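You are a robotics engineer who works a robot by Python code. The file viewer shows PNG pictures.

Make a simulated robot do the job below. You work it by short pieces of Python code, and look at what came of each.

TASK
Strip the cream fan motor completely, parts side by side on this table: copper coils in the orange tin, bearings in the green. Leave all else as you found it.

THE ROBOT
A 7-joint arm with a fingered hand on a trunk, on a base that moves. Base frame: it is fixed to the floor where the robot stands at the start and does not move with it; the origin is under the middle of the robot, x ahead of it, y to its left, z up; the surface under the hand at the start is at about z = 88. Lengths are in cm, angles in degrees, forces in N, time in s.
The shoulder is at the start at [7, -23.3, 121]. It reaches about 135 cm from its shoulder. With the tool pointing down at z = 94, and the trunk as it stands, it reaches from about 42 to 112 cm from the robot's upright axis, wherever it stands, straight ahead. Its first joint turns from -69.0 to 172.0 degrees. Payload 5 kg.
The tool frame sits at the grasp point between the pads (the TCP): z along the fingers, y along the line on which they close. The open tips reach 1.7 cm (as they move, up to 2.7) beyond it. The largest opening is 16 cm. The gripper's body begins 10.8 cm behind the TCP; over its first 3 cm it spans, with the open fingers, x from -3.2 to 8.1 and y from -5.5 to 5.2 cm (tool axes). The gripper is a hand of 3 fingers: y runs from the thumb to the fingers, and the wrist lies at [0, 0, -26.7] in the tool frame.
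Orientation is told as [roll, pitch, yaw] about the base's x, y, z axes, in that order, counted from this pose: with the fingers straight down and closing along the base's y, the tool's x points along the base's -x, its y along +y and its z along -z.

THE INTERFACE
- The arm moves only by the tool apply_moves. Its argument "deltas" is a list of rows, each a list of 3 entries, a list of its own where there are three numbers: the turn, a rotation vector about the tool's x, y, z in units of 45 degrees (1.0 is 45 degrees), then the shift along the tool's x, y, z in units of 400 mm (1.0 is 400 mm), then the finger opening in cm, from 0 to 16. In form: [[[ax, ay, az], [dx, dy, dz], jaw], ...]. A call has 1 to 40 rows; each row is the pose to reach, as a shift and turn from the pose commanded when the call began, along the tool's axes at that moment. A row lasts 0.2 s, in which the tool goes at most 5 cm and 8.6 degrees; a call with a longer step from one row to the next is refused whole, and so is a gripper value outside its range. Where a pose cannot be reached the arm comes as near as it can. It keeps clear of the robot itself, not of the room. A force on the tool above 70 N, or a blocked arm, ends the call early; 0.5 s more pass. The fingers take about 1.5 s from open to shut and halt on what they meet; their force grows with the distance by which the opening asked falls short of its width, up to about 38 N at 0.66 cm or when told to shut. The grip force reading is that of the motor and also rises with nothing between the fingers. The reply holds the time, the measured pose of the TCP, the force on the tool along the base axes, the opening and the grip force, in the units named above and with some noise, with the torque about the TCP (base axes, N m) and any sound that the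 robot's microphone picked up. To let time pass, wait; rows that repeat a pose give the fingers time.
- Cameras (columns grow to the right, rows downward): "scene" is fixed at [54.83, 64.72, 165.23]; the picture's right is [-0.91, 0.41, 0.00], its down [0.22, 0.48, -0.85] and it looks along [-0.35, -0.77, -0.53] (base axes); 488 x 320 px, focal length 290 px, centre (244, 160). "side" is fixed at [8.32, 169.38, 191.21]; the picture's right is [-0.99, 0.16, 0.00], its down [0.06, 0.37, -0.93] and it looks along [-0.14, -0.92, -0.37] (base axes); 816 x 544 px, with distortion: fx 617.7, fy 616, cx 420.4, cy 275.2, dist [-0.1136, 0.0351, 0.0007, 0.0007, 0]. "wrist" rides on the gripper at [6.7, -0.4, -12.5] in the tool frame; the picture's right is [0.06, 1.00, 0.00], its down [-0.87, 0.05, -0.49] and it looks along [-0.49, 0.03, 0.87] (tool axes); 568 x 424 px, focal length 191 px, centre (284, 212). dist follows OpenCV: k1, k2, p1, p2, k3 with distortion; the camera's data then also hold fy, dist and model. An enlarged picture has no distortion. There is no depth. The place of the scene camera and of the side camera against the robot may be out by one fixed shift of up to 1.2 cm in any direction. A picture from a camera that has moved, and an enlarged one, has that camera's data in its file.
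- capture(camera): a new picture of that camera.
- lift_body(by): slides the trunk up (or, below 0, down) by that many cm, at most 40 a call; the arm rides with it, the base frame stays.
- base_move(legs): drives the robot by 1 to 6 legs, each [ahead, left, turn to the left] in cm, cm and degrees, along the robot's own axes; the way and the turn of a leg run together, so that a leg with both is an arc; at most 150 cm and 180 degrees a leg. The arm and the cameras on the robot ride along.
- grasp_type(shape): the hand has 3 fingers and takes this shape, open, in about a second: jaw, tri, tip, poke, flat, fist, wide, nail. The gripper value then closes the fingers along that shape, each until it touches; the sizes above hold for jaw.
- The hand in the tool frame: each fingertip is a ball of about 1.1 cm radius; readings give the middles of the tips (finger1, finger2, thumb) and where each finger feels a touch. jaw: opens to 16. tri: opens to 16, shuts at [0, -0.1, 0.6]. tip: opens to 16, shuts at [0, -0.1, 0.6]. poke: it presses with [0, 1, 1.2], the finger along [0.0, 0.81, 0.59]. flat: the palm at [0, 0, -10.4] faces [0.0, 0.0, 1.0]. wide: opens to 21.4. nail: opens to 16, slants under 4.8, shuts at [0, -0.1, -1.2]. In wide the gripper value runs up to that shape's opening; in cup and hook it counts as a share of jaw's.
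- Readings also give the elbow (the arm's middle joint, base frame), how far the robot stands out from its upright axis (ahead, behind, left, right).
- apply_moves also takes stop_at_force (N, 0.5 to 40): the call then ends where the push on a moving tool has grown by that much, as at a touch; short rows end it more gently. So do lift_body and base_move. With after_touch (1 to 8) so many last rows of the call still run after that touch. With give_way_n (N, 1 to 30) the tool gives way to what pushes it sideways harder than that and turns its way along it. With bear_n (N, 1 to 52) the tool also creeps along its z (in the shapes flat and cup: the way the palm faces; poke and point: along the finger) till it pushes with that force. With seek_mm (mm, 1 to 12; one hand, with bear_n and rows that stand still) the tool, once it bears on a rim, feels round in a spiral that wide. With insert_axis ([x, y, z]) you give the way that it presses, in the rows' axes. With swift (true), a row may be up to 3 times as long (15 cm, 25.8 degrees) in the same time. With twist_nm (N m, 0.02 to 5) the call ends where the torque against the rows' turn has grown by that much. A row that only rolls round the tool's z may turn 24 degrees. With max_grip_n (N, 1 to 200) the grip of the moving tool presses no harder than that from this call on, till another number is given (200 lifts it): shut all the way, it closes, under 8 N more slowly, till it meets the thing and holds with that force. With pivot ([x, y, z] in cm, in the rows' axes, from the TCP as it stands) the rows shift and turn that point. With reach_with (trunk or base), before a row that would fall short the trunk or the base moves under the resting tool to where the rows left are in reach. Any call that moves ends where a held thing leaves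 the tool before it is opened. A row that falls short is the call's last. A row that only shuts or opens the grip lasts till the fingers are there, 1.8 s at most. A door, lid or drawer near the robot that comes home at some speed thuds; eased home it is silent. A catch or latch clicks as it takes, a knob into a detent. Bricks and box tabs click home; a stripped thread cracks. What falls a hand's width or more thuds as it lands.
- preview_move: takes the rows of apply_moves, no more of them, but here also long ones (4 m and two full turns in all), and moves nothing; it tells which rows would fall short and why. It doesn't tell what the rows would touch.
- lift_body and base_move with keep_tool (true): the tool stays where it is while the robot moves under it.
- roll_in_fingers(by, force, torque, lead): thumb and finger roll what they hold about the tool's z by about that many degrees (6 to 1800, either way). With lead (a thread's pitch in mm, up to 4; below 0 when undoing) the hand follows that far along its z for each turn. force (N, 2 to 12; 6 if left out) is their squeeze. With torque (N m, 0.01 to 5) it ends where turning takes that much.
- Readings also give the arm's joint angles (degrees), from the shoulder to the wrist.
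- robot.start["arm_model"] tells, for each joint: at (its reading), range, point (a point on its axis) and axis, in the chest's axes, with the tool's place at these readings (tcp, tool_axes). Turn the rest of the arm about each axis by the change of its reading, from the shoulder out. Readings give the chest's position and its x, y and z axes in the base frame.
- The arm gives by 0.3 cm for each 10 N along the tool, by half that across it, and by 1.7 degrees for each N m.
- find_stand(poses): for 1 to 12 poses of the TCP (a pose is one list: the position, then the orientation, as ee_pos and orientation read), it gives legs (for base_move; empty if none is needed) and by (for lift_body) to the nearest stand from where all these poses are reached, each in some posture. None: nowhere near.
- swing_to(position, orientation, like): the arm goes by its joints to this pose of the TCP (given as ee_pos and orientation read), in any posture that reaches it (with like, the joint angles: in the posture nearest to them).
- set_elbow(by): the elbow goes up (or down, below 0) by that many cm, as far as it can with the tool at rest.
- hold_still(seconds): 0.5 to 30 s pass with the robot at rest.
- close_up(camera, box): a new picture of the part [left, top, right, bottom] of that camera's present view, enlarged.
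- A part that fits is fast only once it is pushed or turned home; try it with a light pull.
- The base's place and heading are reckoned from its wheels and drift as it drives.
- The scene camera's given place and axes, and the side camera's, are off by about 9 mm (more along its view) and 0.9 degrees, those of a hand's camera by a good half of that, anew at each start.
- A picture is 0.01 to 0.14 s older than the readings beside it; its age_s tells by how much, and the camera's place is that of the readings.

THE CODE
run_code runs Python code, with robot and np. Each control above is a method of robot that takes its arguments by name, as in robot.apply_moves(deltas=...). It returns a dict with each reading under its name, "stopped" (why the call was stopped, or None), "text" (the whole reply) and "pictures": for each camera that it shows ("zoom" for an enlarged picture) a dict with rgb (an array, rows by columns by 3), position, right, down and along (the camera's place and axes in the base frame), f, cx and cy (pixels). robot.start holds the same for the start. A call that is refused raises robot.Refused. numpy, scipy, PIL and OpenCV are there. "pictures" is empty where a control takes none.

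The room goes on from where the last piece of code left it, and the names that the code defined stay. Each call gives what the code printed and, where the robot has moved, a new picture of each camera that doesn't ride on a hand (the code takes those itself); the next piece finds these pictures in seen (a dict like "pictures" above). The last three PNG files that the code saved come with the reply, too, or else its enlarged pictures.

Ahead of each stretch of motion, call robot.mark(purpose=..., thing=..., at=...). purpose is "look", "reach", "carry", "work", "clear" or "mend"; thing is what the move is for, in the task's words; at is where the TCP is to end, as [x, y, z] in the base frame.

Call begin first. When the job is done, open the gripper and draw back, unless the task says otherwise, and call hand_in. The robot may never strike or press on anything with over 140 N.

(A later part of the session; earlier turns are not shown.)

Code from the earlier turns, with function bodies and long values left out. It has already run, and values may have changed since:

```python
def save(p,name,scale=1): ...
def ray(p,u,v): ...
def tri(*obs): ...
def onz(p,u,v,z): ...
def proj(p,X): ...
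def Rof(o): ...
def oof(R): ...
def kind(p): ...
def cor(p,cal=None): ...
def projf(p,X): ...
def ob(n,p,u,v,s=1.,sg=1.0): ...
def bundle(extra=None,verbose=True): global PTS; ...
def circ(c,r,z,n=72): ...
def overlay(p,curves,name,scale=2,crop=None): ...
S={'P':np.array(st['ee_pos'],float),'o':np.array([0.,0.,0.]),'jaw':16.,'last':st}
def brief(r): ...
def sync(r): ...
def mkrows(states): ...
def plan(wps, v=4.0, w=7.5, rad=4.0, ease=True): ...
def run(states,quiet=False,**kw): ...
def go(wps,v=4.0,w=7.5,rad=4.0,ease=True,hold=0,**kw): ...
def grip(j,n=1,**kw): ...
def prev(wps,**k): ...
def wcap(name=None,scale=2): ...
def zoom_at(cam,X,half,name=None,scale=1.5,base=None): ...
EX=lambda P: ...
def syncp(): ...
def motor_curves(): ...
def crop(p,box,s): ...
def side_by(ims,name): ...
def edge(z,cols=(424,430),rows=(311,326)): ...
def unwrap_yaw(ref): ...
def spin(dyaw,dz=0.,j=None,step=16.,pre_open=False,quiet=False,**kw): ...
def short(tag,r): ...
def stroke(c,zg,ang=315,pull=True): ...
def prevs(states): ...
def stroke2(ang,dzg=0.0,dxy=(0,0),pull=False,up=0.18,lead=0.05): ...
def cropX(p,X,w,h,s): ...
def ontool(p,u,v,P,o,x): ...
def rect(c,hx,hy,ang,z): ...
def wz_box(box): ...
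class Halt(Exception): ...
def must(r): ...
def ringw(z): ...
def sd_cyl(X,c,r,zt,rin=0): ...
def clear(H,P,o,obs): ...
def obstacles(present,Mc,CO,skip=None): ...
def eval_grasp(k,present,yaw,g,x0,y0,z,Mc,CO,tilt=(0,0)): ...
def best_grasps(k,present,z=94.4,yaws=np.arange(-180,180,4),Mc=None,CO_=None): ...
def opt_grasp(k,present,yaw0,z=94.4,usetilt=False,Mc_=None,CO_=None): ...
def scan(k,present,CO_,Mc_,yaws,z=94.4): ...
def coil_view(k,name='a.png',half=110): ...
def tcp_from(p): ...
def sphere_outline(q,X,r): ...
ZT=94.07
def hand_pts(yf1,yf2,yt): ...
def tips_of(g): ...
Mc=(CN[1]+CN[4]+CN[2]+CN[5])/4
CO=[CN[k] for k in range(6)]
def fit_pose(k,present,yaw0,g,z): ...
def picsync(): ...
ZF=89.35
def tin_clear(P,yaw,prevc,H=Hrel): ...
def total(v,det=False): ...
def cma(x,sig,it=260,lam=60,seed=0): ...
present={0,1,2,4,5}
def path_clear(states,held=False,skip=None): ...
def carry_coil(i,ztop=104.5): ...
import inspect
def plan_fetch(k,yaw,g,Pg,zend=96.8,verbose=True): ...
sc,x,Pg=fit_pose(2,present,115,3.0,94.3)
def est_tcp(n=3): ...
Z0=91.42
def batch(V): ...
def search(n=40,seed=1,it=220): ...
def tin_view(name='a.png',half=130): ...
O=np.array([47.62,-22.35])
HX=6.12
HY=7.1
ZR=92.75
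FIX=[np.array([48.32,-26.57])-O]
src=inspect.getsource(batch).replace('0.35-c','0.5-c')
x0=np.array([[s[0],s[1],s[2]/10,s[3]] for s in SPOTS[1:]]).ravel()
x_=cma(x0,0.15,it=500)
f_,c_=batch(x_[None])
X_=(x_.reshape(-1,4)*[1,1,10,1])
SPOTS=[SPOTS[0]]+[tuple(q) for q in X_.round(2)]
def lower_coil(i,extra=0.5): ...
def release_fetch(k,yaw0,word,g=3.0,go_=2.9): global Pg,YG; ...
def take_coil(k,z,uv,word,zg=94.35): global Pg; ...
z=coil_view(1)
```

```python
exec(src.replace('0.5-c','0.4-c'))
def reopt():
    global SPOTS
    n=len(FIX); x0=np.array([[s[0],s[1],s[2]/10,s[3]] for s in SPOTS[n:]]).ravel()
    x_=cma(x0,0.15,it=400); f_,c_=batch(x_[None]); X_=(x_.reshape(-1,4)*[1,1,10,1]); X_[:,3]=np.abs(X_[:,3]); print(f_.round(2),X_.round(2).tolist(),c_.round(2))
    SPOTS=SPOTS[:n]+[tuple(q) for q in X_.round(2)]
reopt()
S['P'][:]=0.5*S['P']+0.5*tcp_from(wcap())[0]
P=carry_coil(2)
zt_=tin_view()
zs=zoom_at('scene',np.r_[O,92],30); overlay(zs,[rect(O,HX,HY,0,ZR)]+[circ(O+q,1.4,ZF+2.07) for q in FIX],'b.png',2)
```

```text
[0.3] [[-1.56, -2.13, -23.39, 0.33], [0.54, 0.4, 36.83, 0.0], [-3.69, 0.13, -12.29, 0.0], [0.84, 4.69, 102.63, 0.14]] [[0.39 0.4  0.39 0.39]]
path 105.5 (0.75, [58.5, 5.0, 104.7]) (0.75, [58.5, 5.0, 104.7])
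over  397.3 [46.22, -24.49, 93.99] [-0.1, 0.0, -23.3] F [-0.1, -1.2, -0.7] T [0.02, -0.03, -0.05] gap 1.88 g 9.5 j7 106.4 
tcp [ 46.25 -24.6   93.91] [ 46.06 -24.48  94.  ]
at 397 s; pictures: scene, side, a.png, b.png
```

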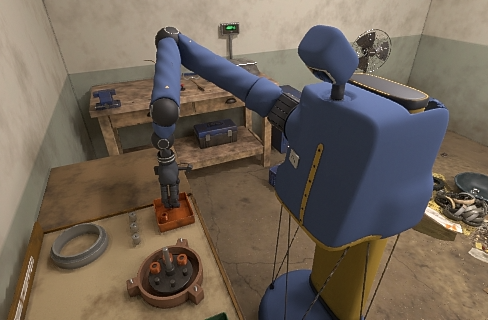

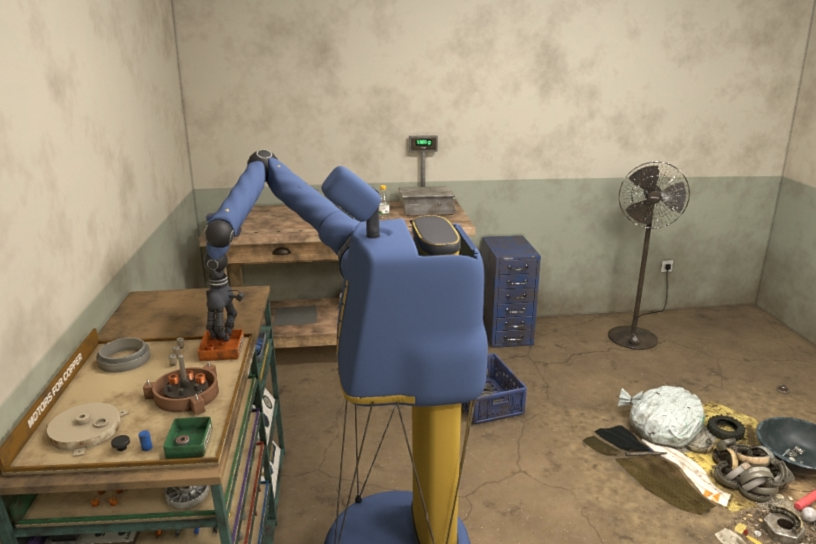

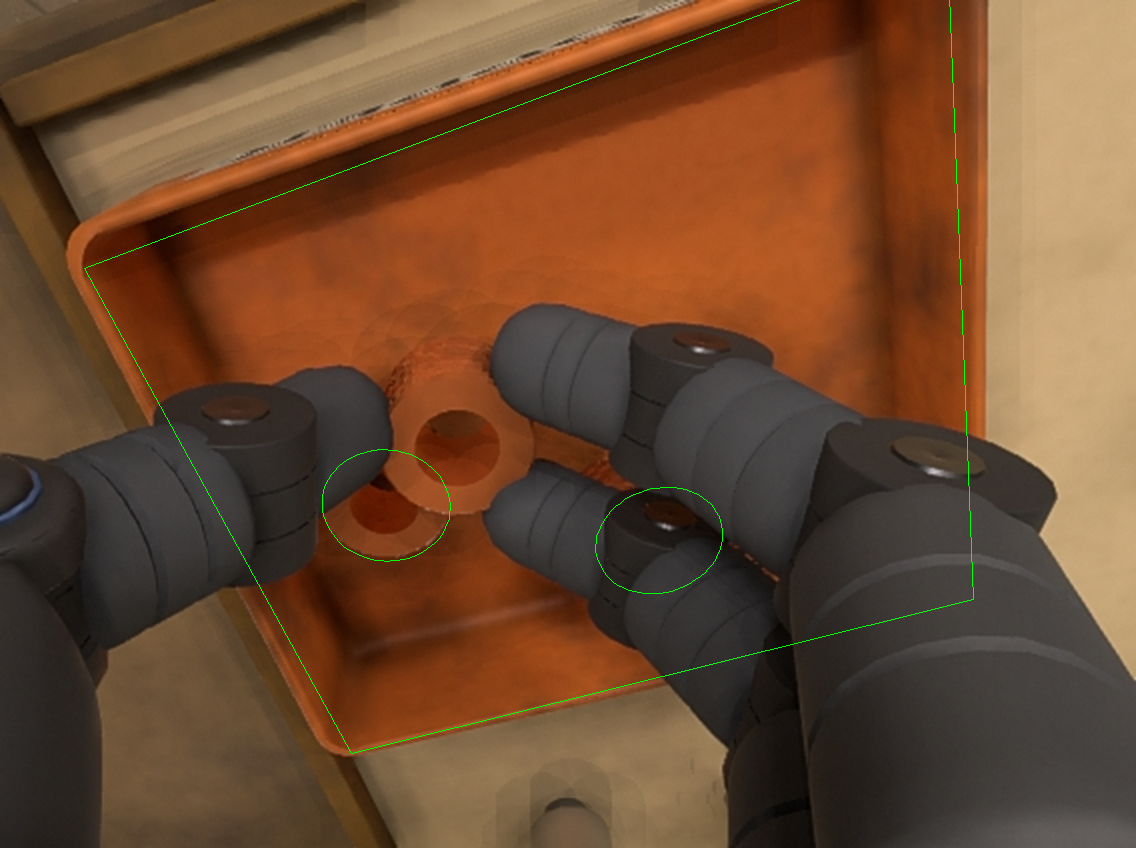

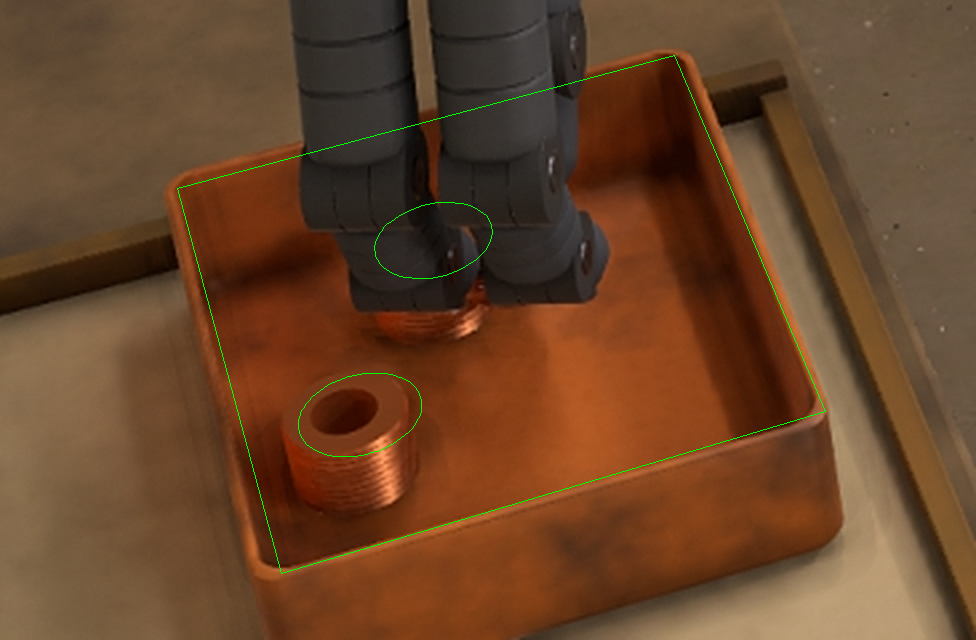

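```python
def lower_coil(i,extra=0.5):
    x,y,yaw,h=SPOTS[i]; P=np.array([O[0]+x,O[1]+y,Z0+h])
    S['P'][:]=0.6*S['P']+0.4*tcp_from(wcap())[0]
    robot.mark(purpose='carry',thing='copper coil into the orange tin',at=P.round(1).tolist())
    r=go([dict(p=[P[0],P[1],93.0],yaw=yaw,r=0.5),dict(z=Z0-extra)],v=0.6,stop_at_force=2.5,quiet=True); short('down',r); print(r['stopped'],r.get('touch'))
    return r
r=lower_coil(2)
zt_=tin_view()
zs=zoom_at('side',np.r_[O,92],50,name='c.png')
```

```text
down stop 399.1 [46.21, -24.56, 91.52] [-0.1, 0.0, -23.2] F [0.0, -0.7, -0.3] T [0.01, 0.01, 0.02] gap 1.89 g 10.4 j7 106.5 
stopped in row 6: the force on the tool changed by as much as was asked; the commanded pose now lies on the row's line, as far along as the tool got [[0.93, 1.29, 0.46], [-1.0, 1.36, 0.6], [0.11, -1.06, 0.5]]
tcp [ 46.14 -24.57  91.39] [ 46.21 -24.56  91.52]
at 399 s; pictures: scene, side, a.png, c.png
```

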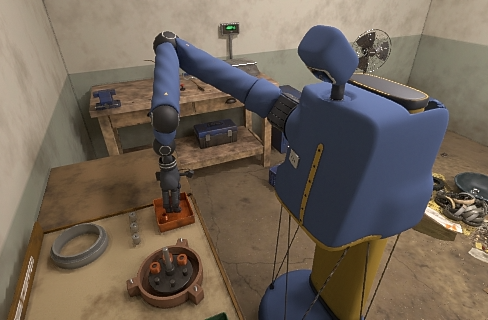

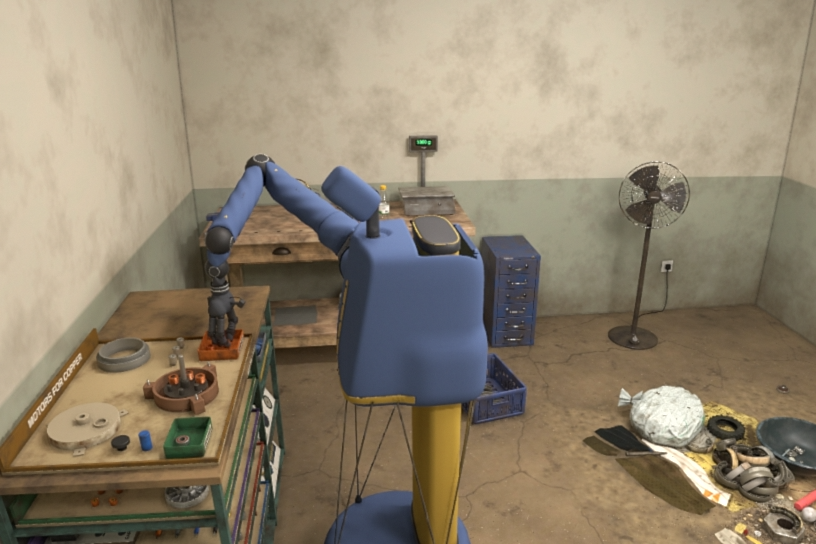

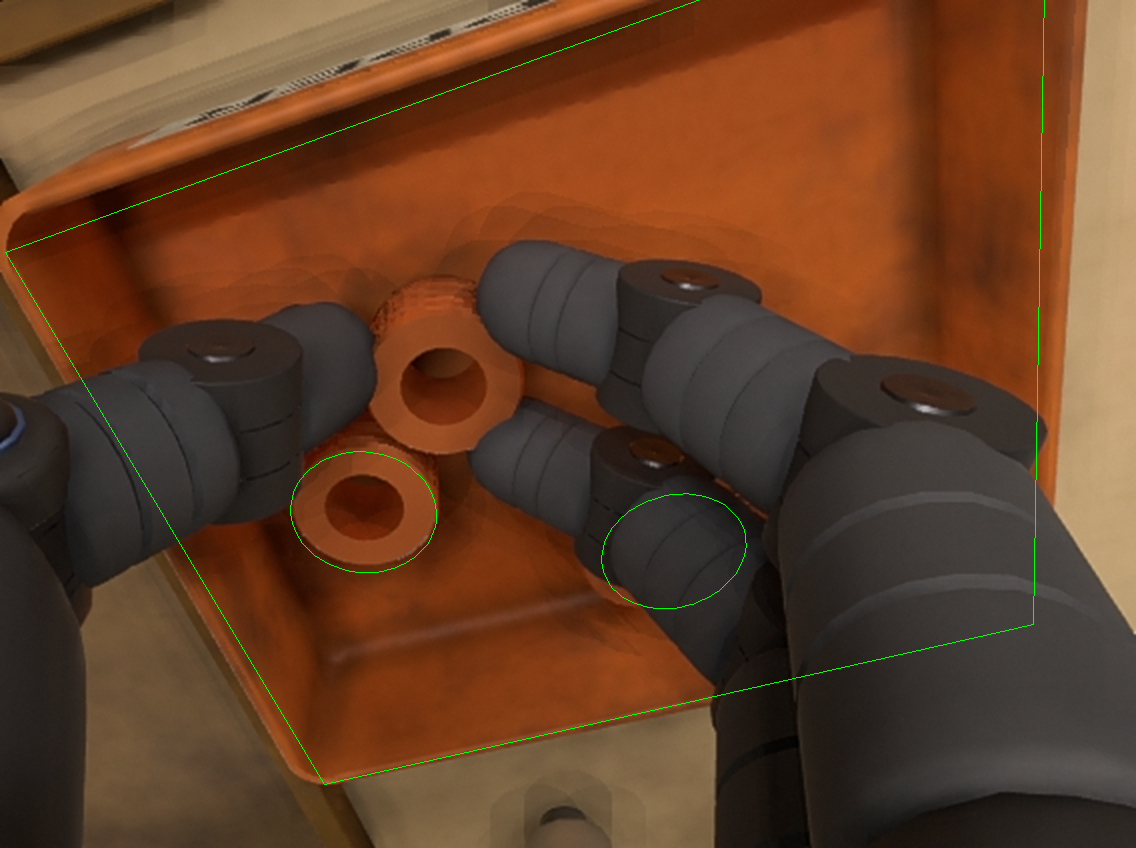

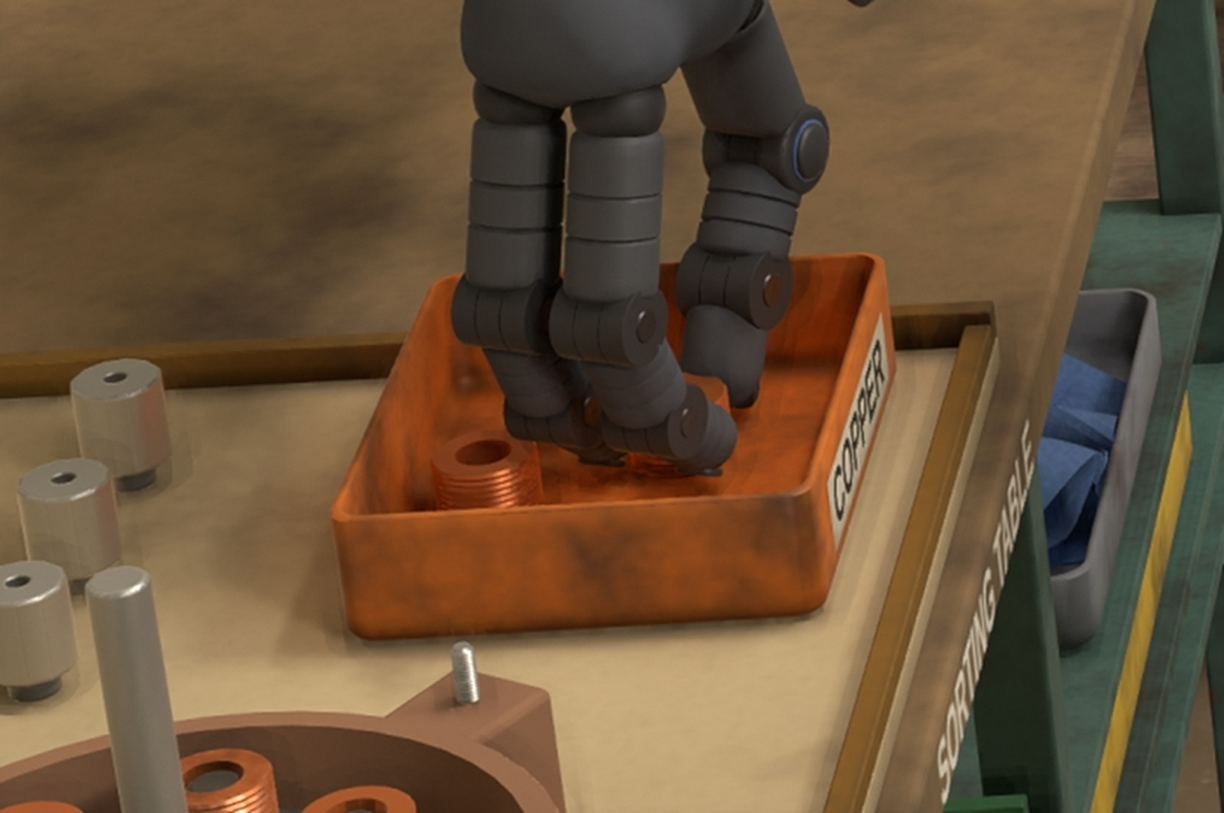

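```python
c3=onz(cor(zt_),447/2,383/2,91.42)[:2]; print(c3); FIX.append(c3-O)
z=release_fetch(4,3,'fourth')
zs=zoom_at('side',np.r_[O,92],50); overlay(zs,[rect(O,HX,HY,0,ZR)]+[circ(O+q,1.4,ZF+2.07) for q in FIX],'b.png',1.5)
```

```text
[ 46.17 -24.18]
fit 0.25 [ 2.54 -0.    0.19] [50.22  2.64 94.3 ]
fetch path ((0.9, [50.2, 2.6, 97.6]), 99, 0.0) 12
open  400.4 [46.17, -24.51, 91.56] [-0.1, -0.1, -23.2] F [-0.4, -0.5, -0.2] T [-0.01, 0.01, 0.01] gap 2.82 g 0.1 j7 106.5 
over  403.3 [50.2, 2.77, 96.97] [0.0, -0.1, 2.4] F [1.2, 0.7, -1.1] T [0.0, 0.01, 0.05] gap 3.01 g 0.0 j7 99.9 
[50.19773956  2.64376387 96.91961888] [50.22  2.64 96.8 ]
at 403 s; pictures: scene, side, a.png, b.png
```

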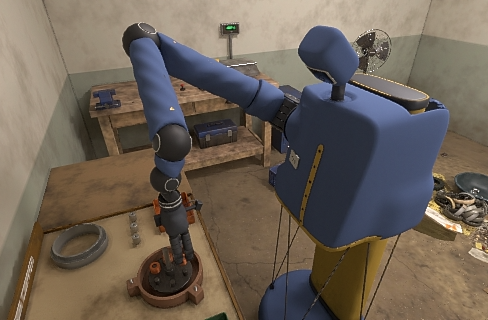

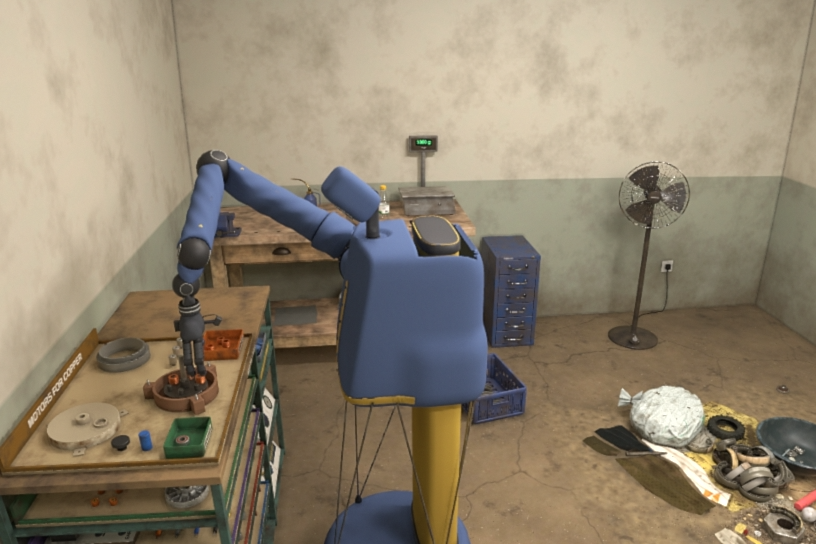

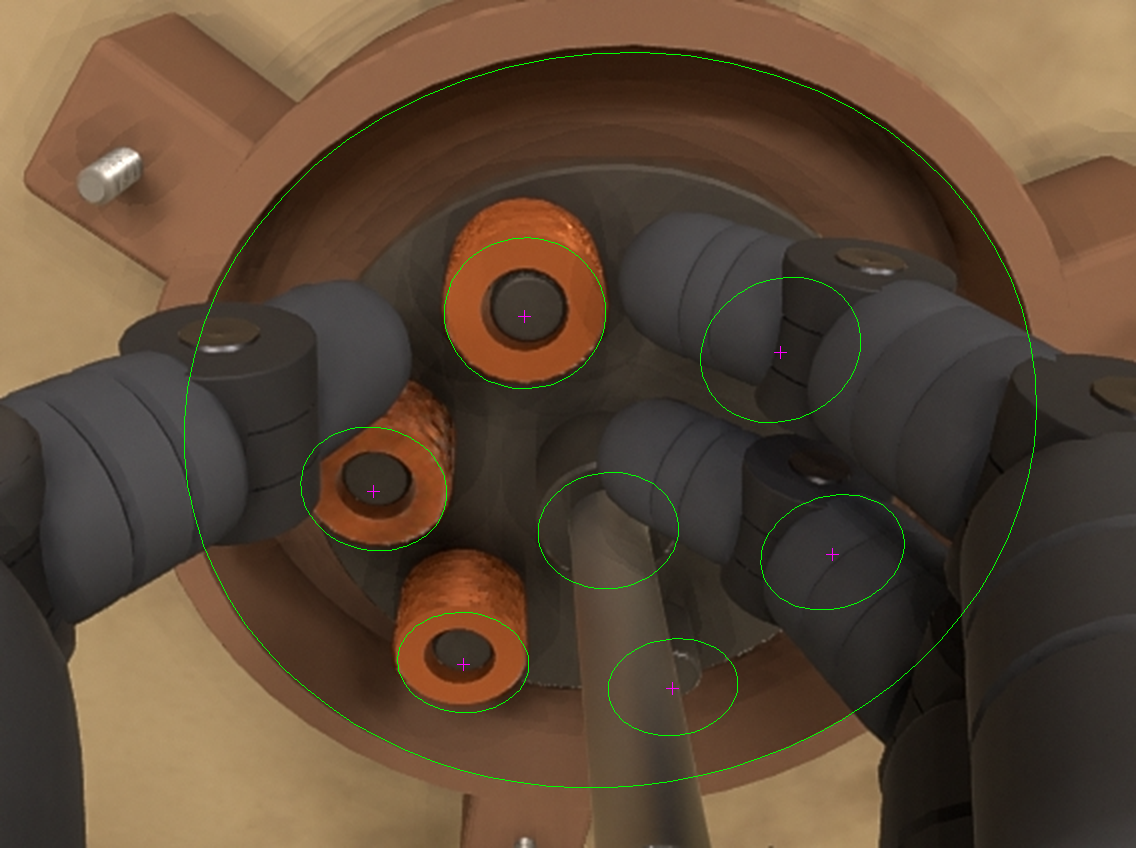

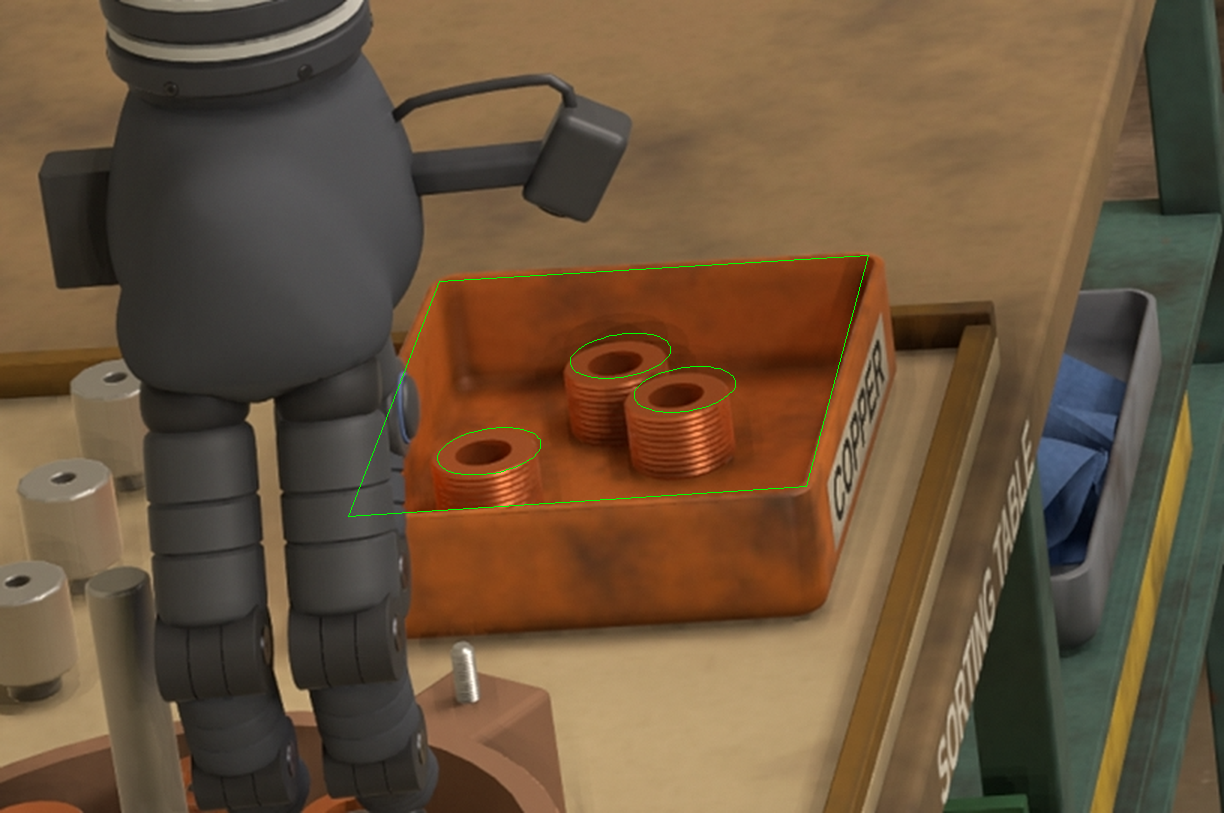

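```python
exec(inspect.getsource(take_coil).replace("0.75*Pm+0.25*S['P']","0.4*Pm+0.6*S['P']"))
try: take_coil(4,z,(525,310),'fourth',zg=94.3)
except Halt as e: print('HALT',e)
z=coil_view(4); zs=zoom_at('side',np.r_[Mc,94],50,name='c.png')
```

```text
seen [50.11  2.82] d [-0.1  -0.01]
down  404.8 [50.11, 2.55, 94.39] [0.1, -0.1, 2.4] F [1.2, 1.0, -0.1] T [0.01, 0.04, 0.0] gap 3.01 g 0.0 j7 100.2 
None
tcp [50.13  2.54 94.3 ] err [-0.02 -0.09 -0.  ]
grip  405.9 [50.13, 2.79, 94.22] [0.1, -0.1, 2.4] F [0.0, -0.6, 0.9] T [0.01, 0.03, -0.03] gap 1.91 g 9.8 j7 100.3 
[[0.81, 1.3, 0.59], [-0.97, 1.4, 0.6], [0.1, -1.02, 0.51]] [[1.56, 1.82, 0.56], [-1.55, 2.12, 0.58], [0.0, -1.84, 0.41]]
lift  407.6 [50.15, 2.65, 97.35] [0.1, -0.1, 2.4] F [-0.2, -0.2, -0.6] T [0.0, -0.01, 0.02] gap 1.91 g 9.8 j7 100.1 
[[0.81, 1.32, 0.66], [-1.03, 1.41, 0.64], [0.17, -1.06, 0.56]]
at 408 s; pictures: scene, side, a.png, c.png
```

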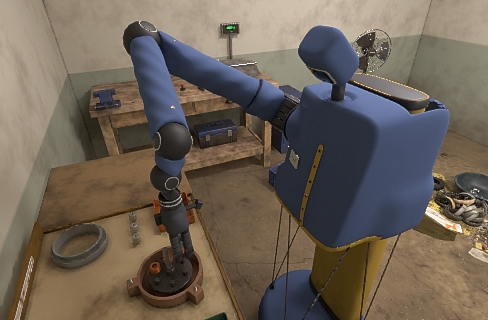

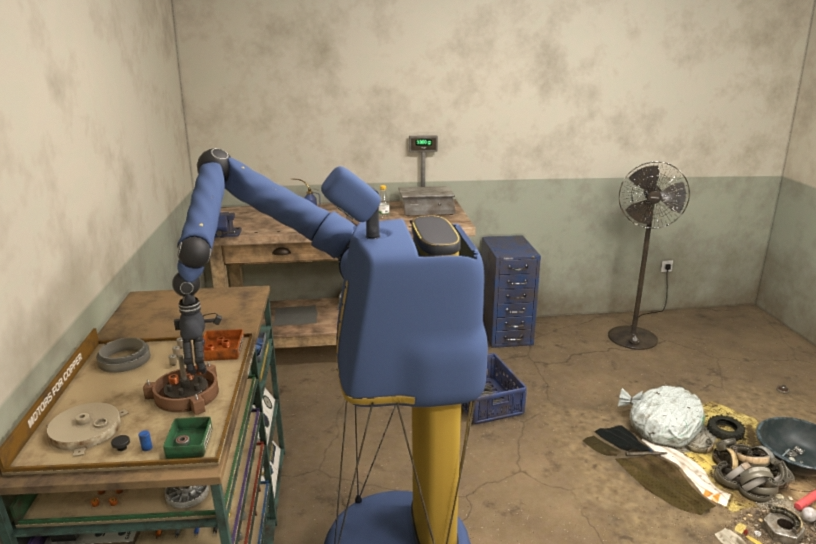

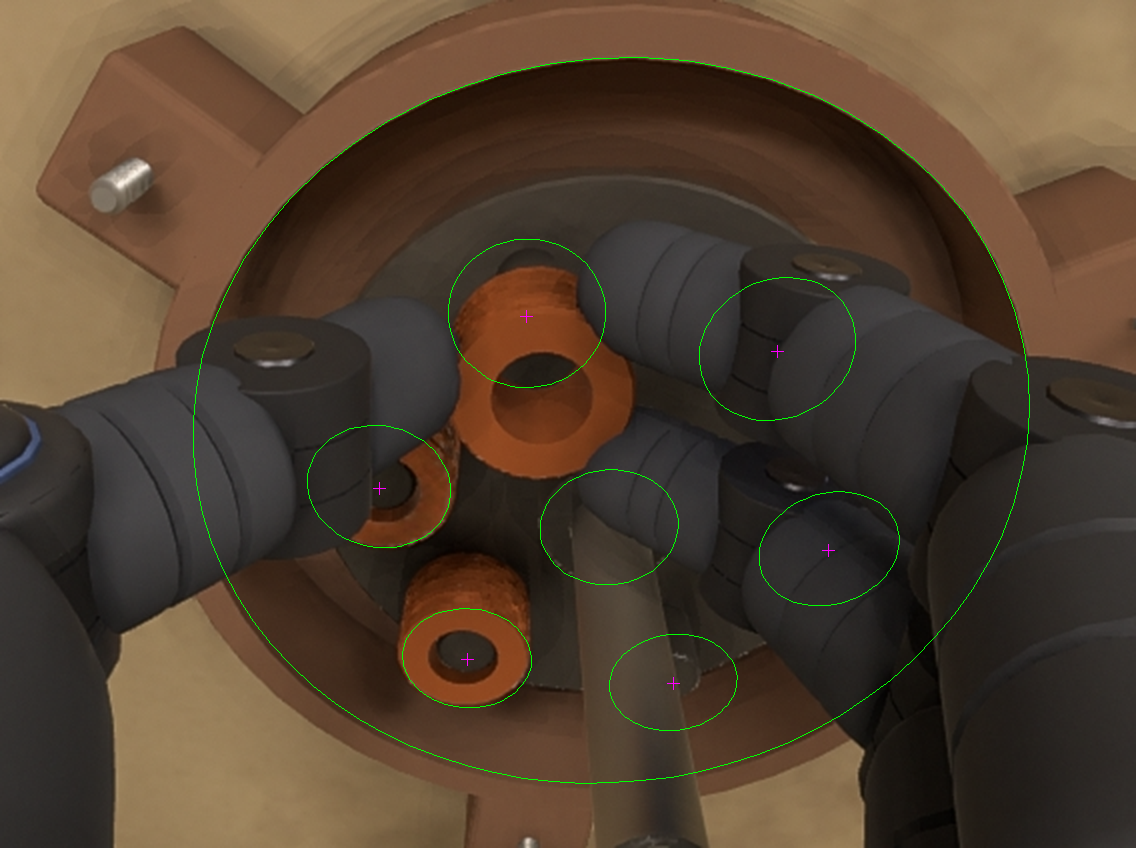

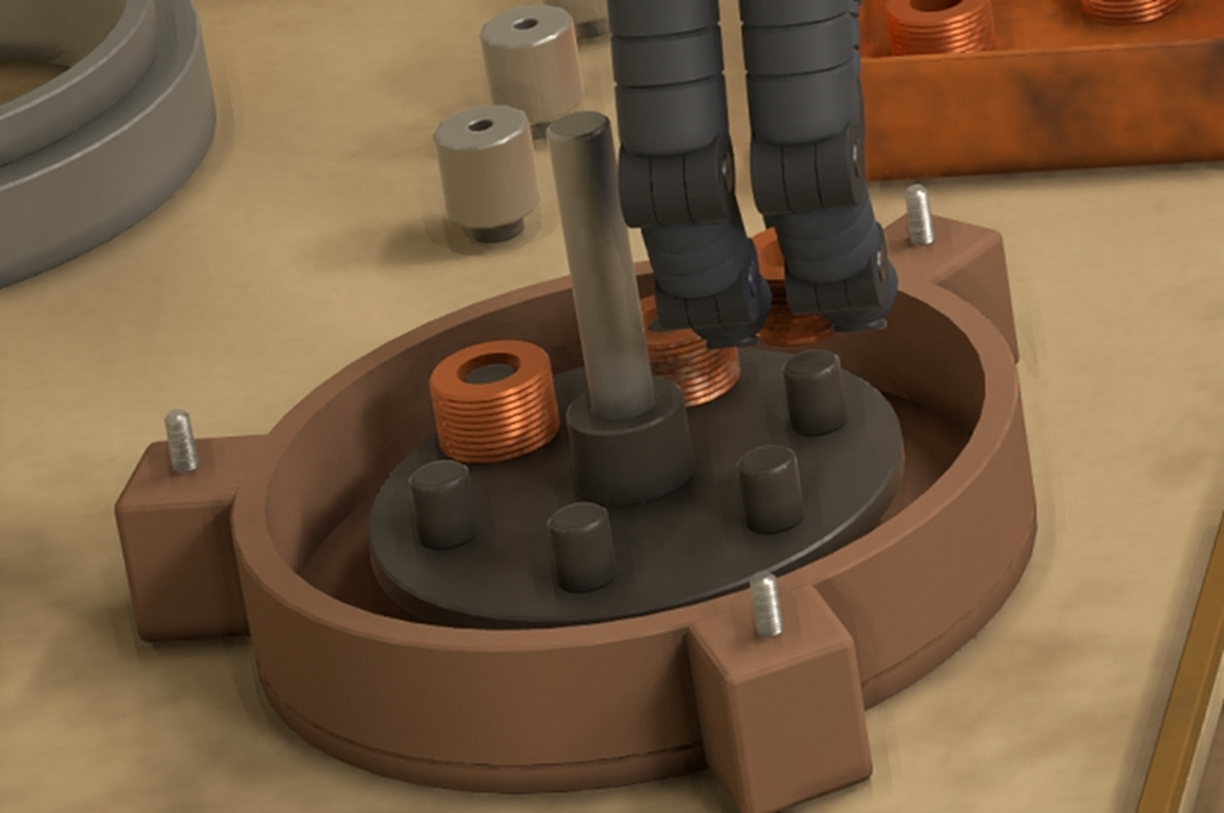

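```python
reopt()
P=carry_coil(3)
zt_=tin_view()
zs=zoom_at('side',np.r_[CO[5],93.5],18,name='c.png',scale=1.2)
```

```text
[0.18] [[0.54, 0.5, 34.58, 0.0], [-3.7, 0.21, -12.27, 0.0], [0.73, 4.72, 103.07, 0.23]] [[0.37 0.39 0.38]]
path 100 (1.92, [49.3, 0.6, 99.7]) (1.03, [50.1, 2.6, 97.6])
over  410.5 [48.0, -21.79, 93.9] [0.0, -0.1, 34.5] F [0.9, -0.4, -0.8] T [0.0, 0.0, -0.01] gap 1.9 g 9.6 j7 50.2 
tcp [ 48.2  -21.78  93.85] [ 48.16 -21.85  94.  ]
at 410 s; pictures: scene, side, a.png, c.png
```

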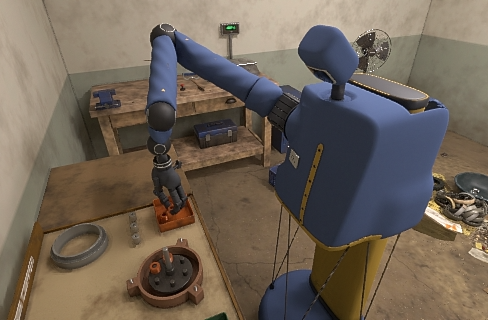

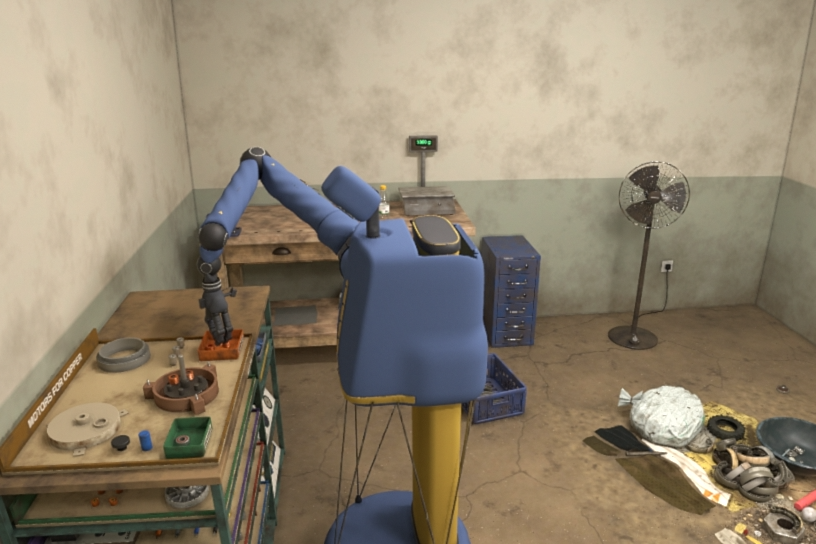

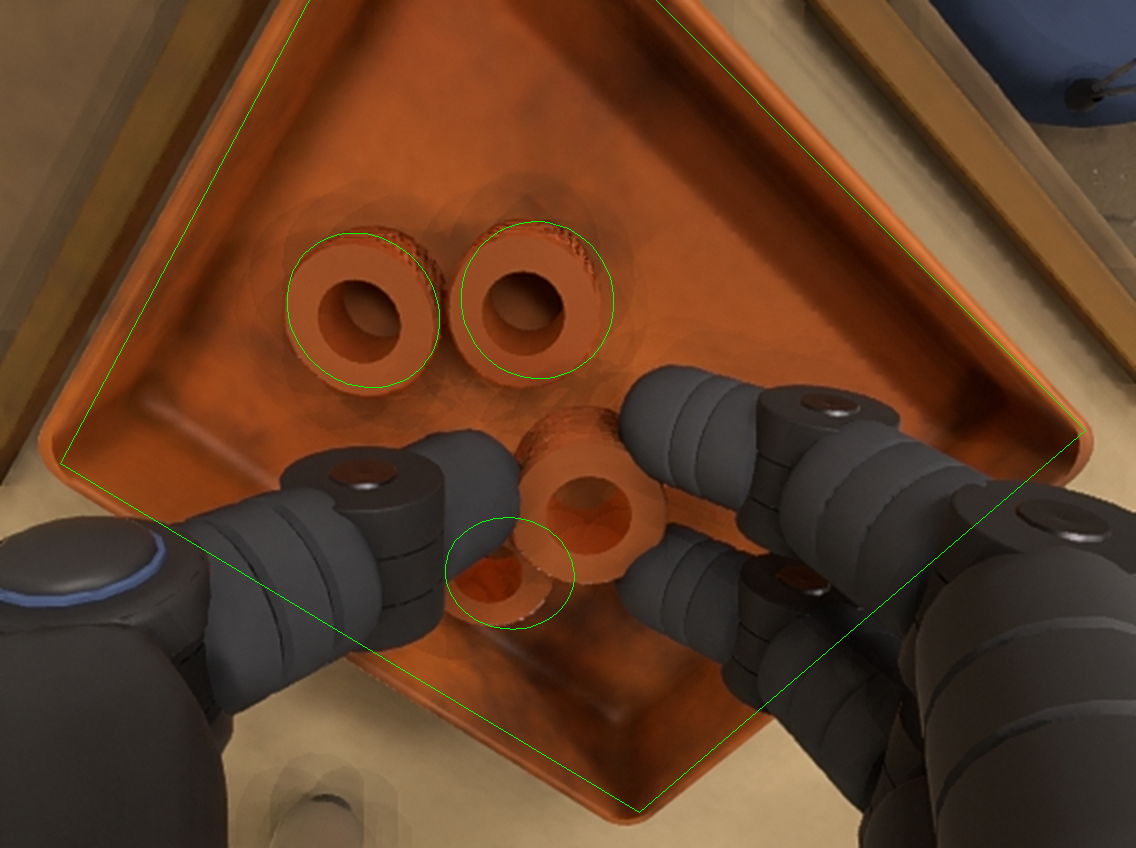

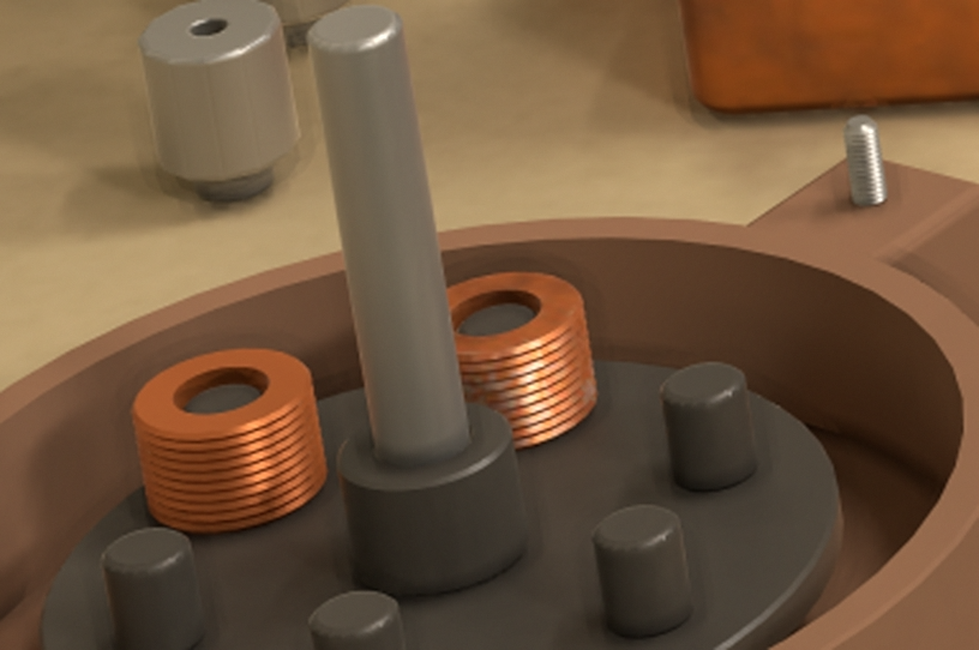

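```python
FIX[1]=onz(cor(zt_),489/2,575/2,91.42)[:2]-O; FIX[2]=onz(cor(zt_),525/2,311/2,91.42)[:2]-O; print([ (q+O).round(2) for q in FIX])
reopt()
r=lower_coil(3)
zt_=tin_view()
zs=zoom_at('side',np.r_[O,92],50,name='c.png')
```

```text
[array([ 48.32, -26.57]), array([ 51.39, -21.49]), array([ 46.42, -24.28])]
[0.04] [[0.74, 0.46, 33.31, 0.0], [-3.66, -0.1, -11.64, 0.0], [0.61, 4.27, 93.52, 0.0]] [[0.4 0.4 0.4]]
down stop 412.4 [48.27, -21.94, 91.39] [0.0, -0.3, 33.3] F [0.7, -0.1, 0.2] T [-0.01, -0.03, -0.01] gap 1.83 g 9.7 j7 51.1 
stopped in row 6: the force on the tool changed by as much as was asked; the commanded pose now lies on the row's line, as far along as the tool got [[0.87, 1.14, 0.6], [-1.06, 1.4, 0.46], [0.11, -0.91, 0.56]]
tcp [ 48.26 -21.93  91.51] [ 48.27 -21.94  91.39]
at 412 s; pictures: scene, side, a.png, c.png
```

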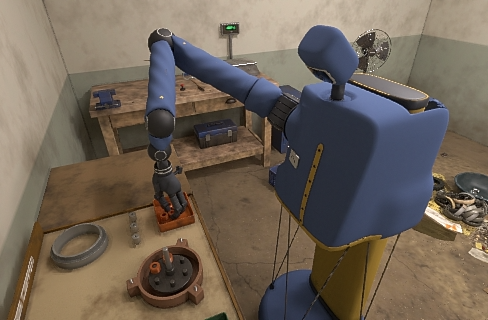

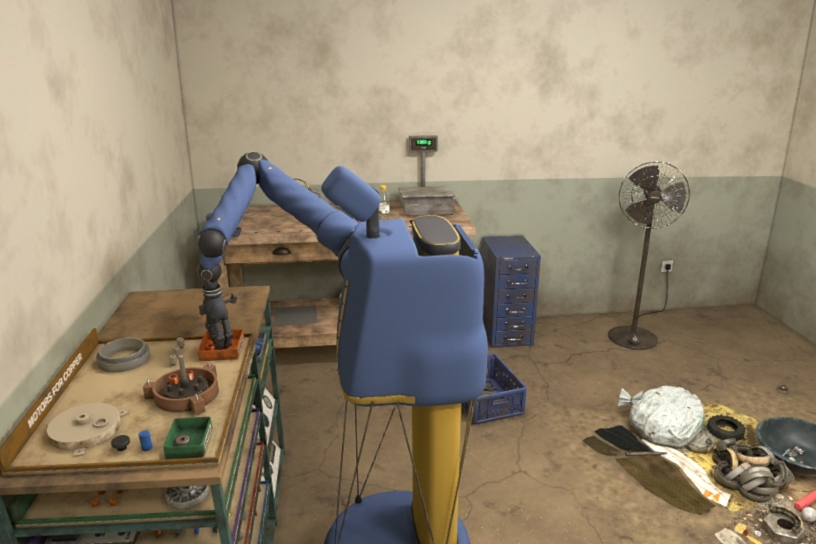

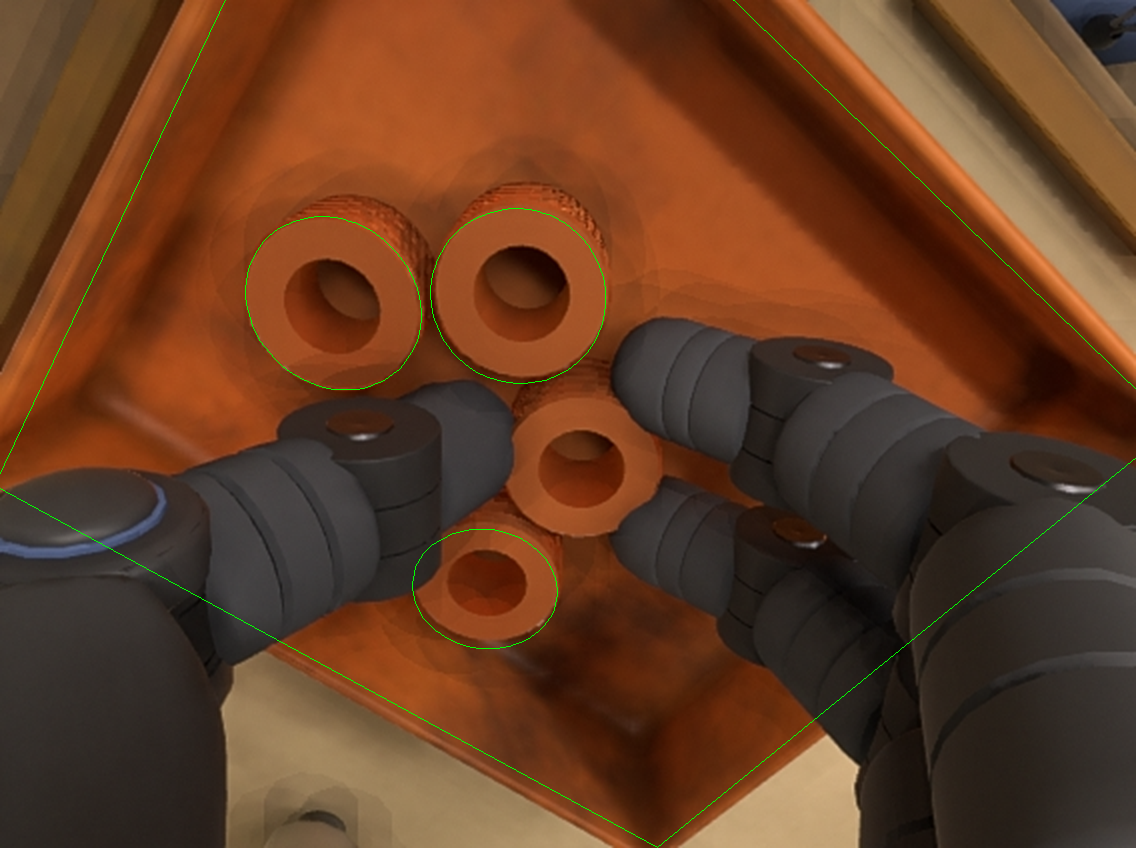

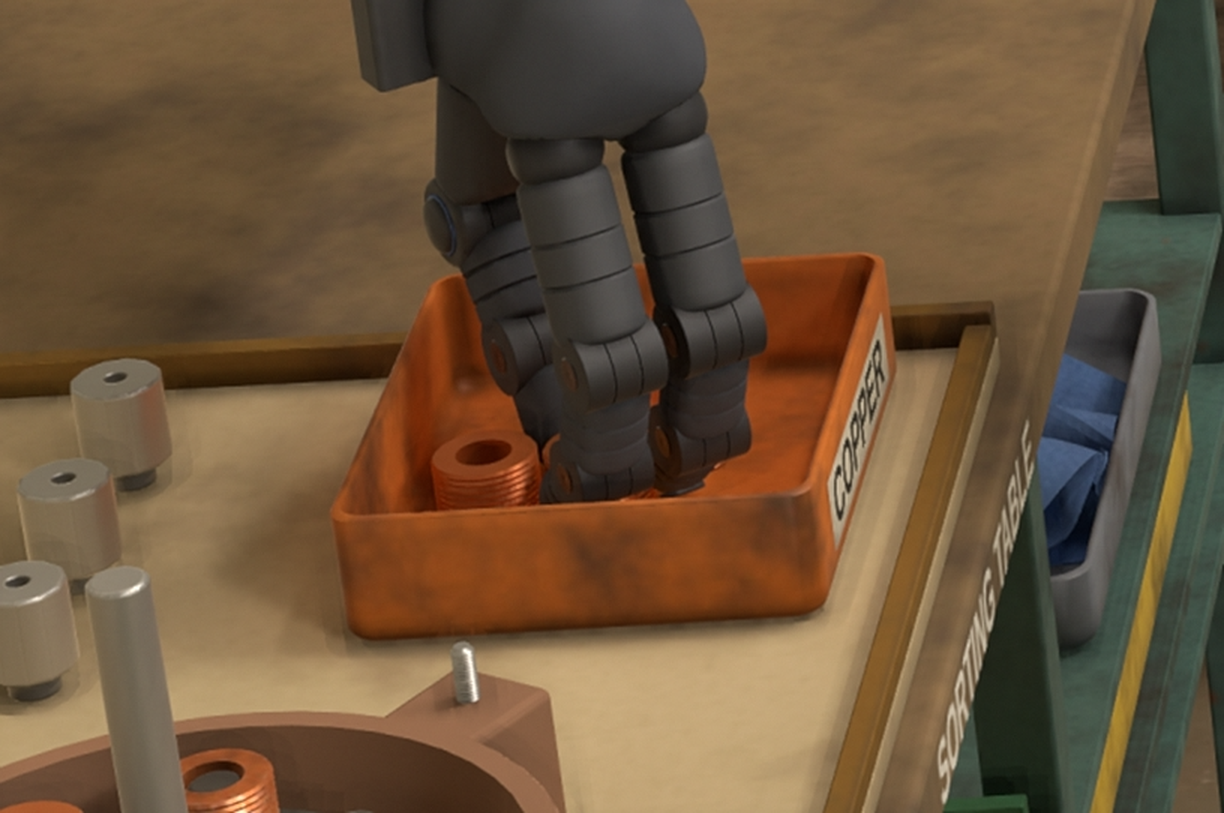

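```python
c4=onz(cor(zt_),582/2,467/2,91.42)[:2]; print(c4); FIX.append(c4-O)
z=release_fetch(0,-5,'fifth')
zs=zoom_at('side',np.r_[O,92],50); overlay(zs,[rect(O,HX,HY,0,ZR)]+[circ(O+q,1.4,ZF+2.07) for q in FIX],'b.png',1.5)
```

```text
[ 48.13 -21.65]
fit 0.25 [-6.4  -0.    0.19] [58.23  2.28 94.3 ]
fetch path ((0.9, [58.2, 2.3, 96.8]), 99, 2.0) 11
open  413.6 [48.27, -21.93, 91.39] [0.0, -0.3, 33.3] F [-0.1, -0.7, 0.0] T [-0.02, 0.01, 0.01] gap 2.89 g 0.1 j7 51.1 
over  416.2 [58.28, 2.35, 96.97] [-0.1, 0.1, -6.3] F [-1.6, 0.6, 0.0] T [0.01, 0.0, -0.02] gap 2.93 g 0.0 j7 98.6 
[58.29031368  2.27589477 96.98176951] [58.23  2.28 96.8 ]
at 416 s; pictures: scene, side, a.png, b.png
```

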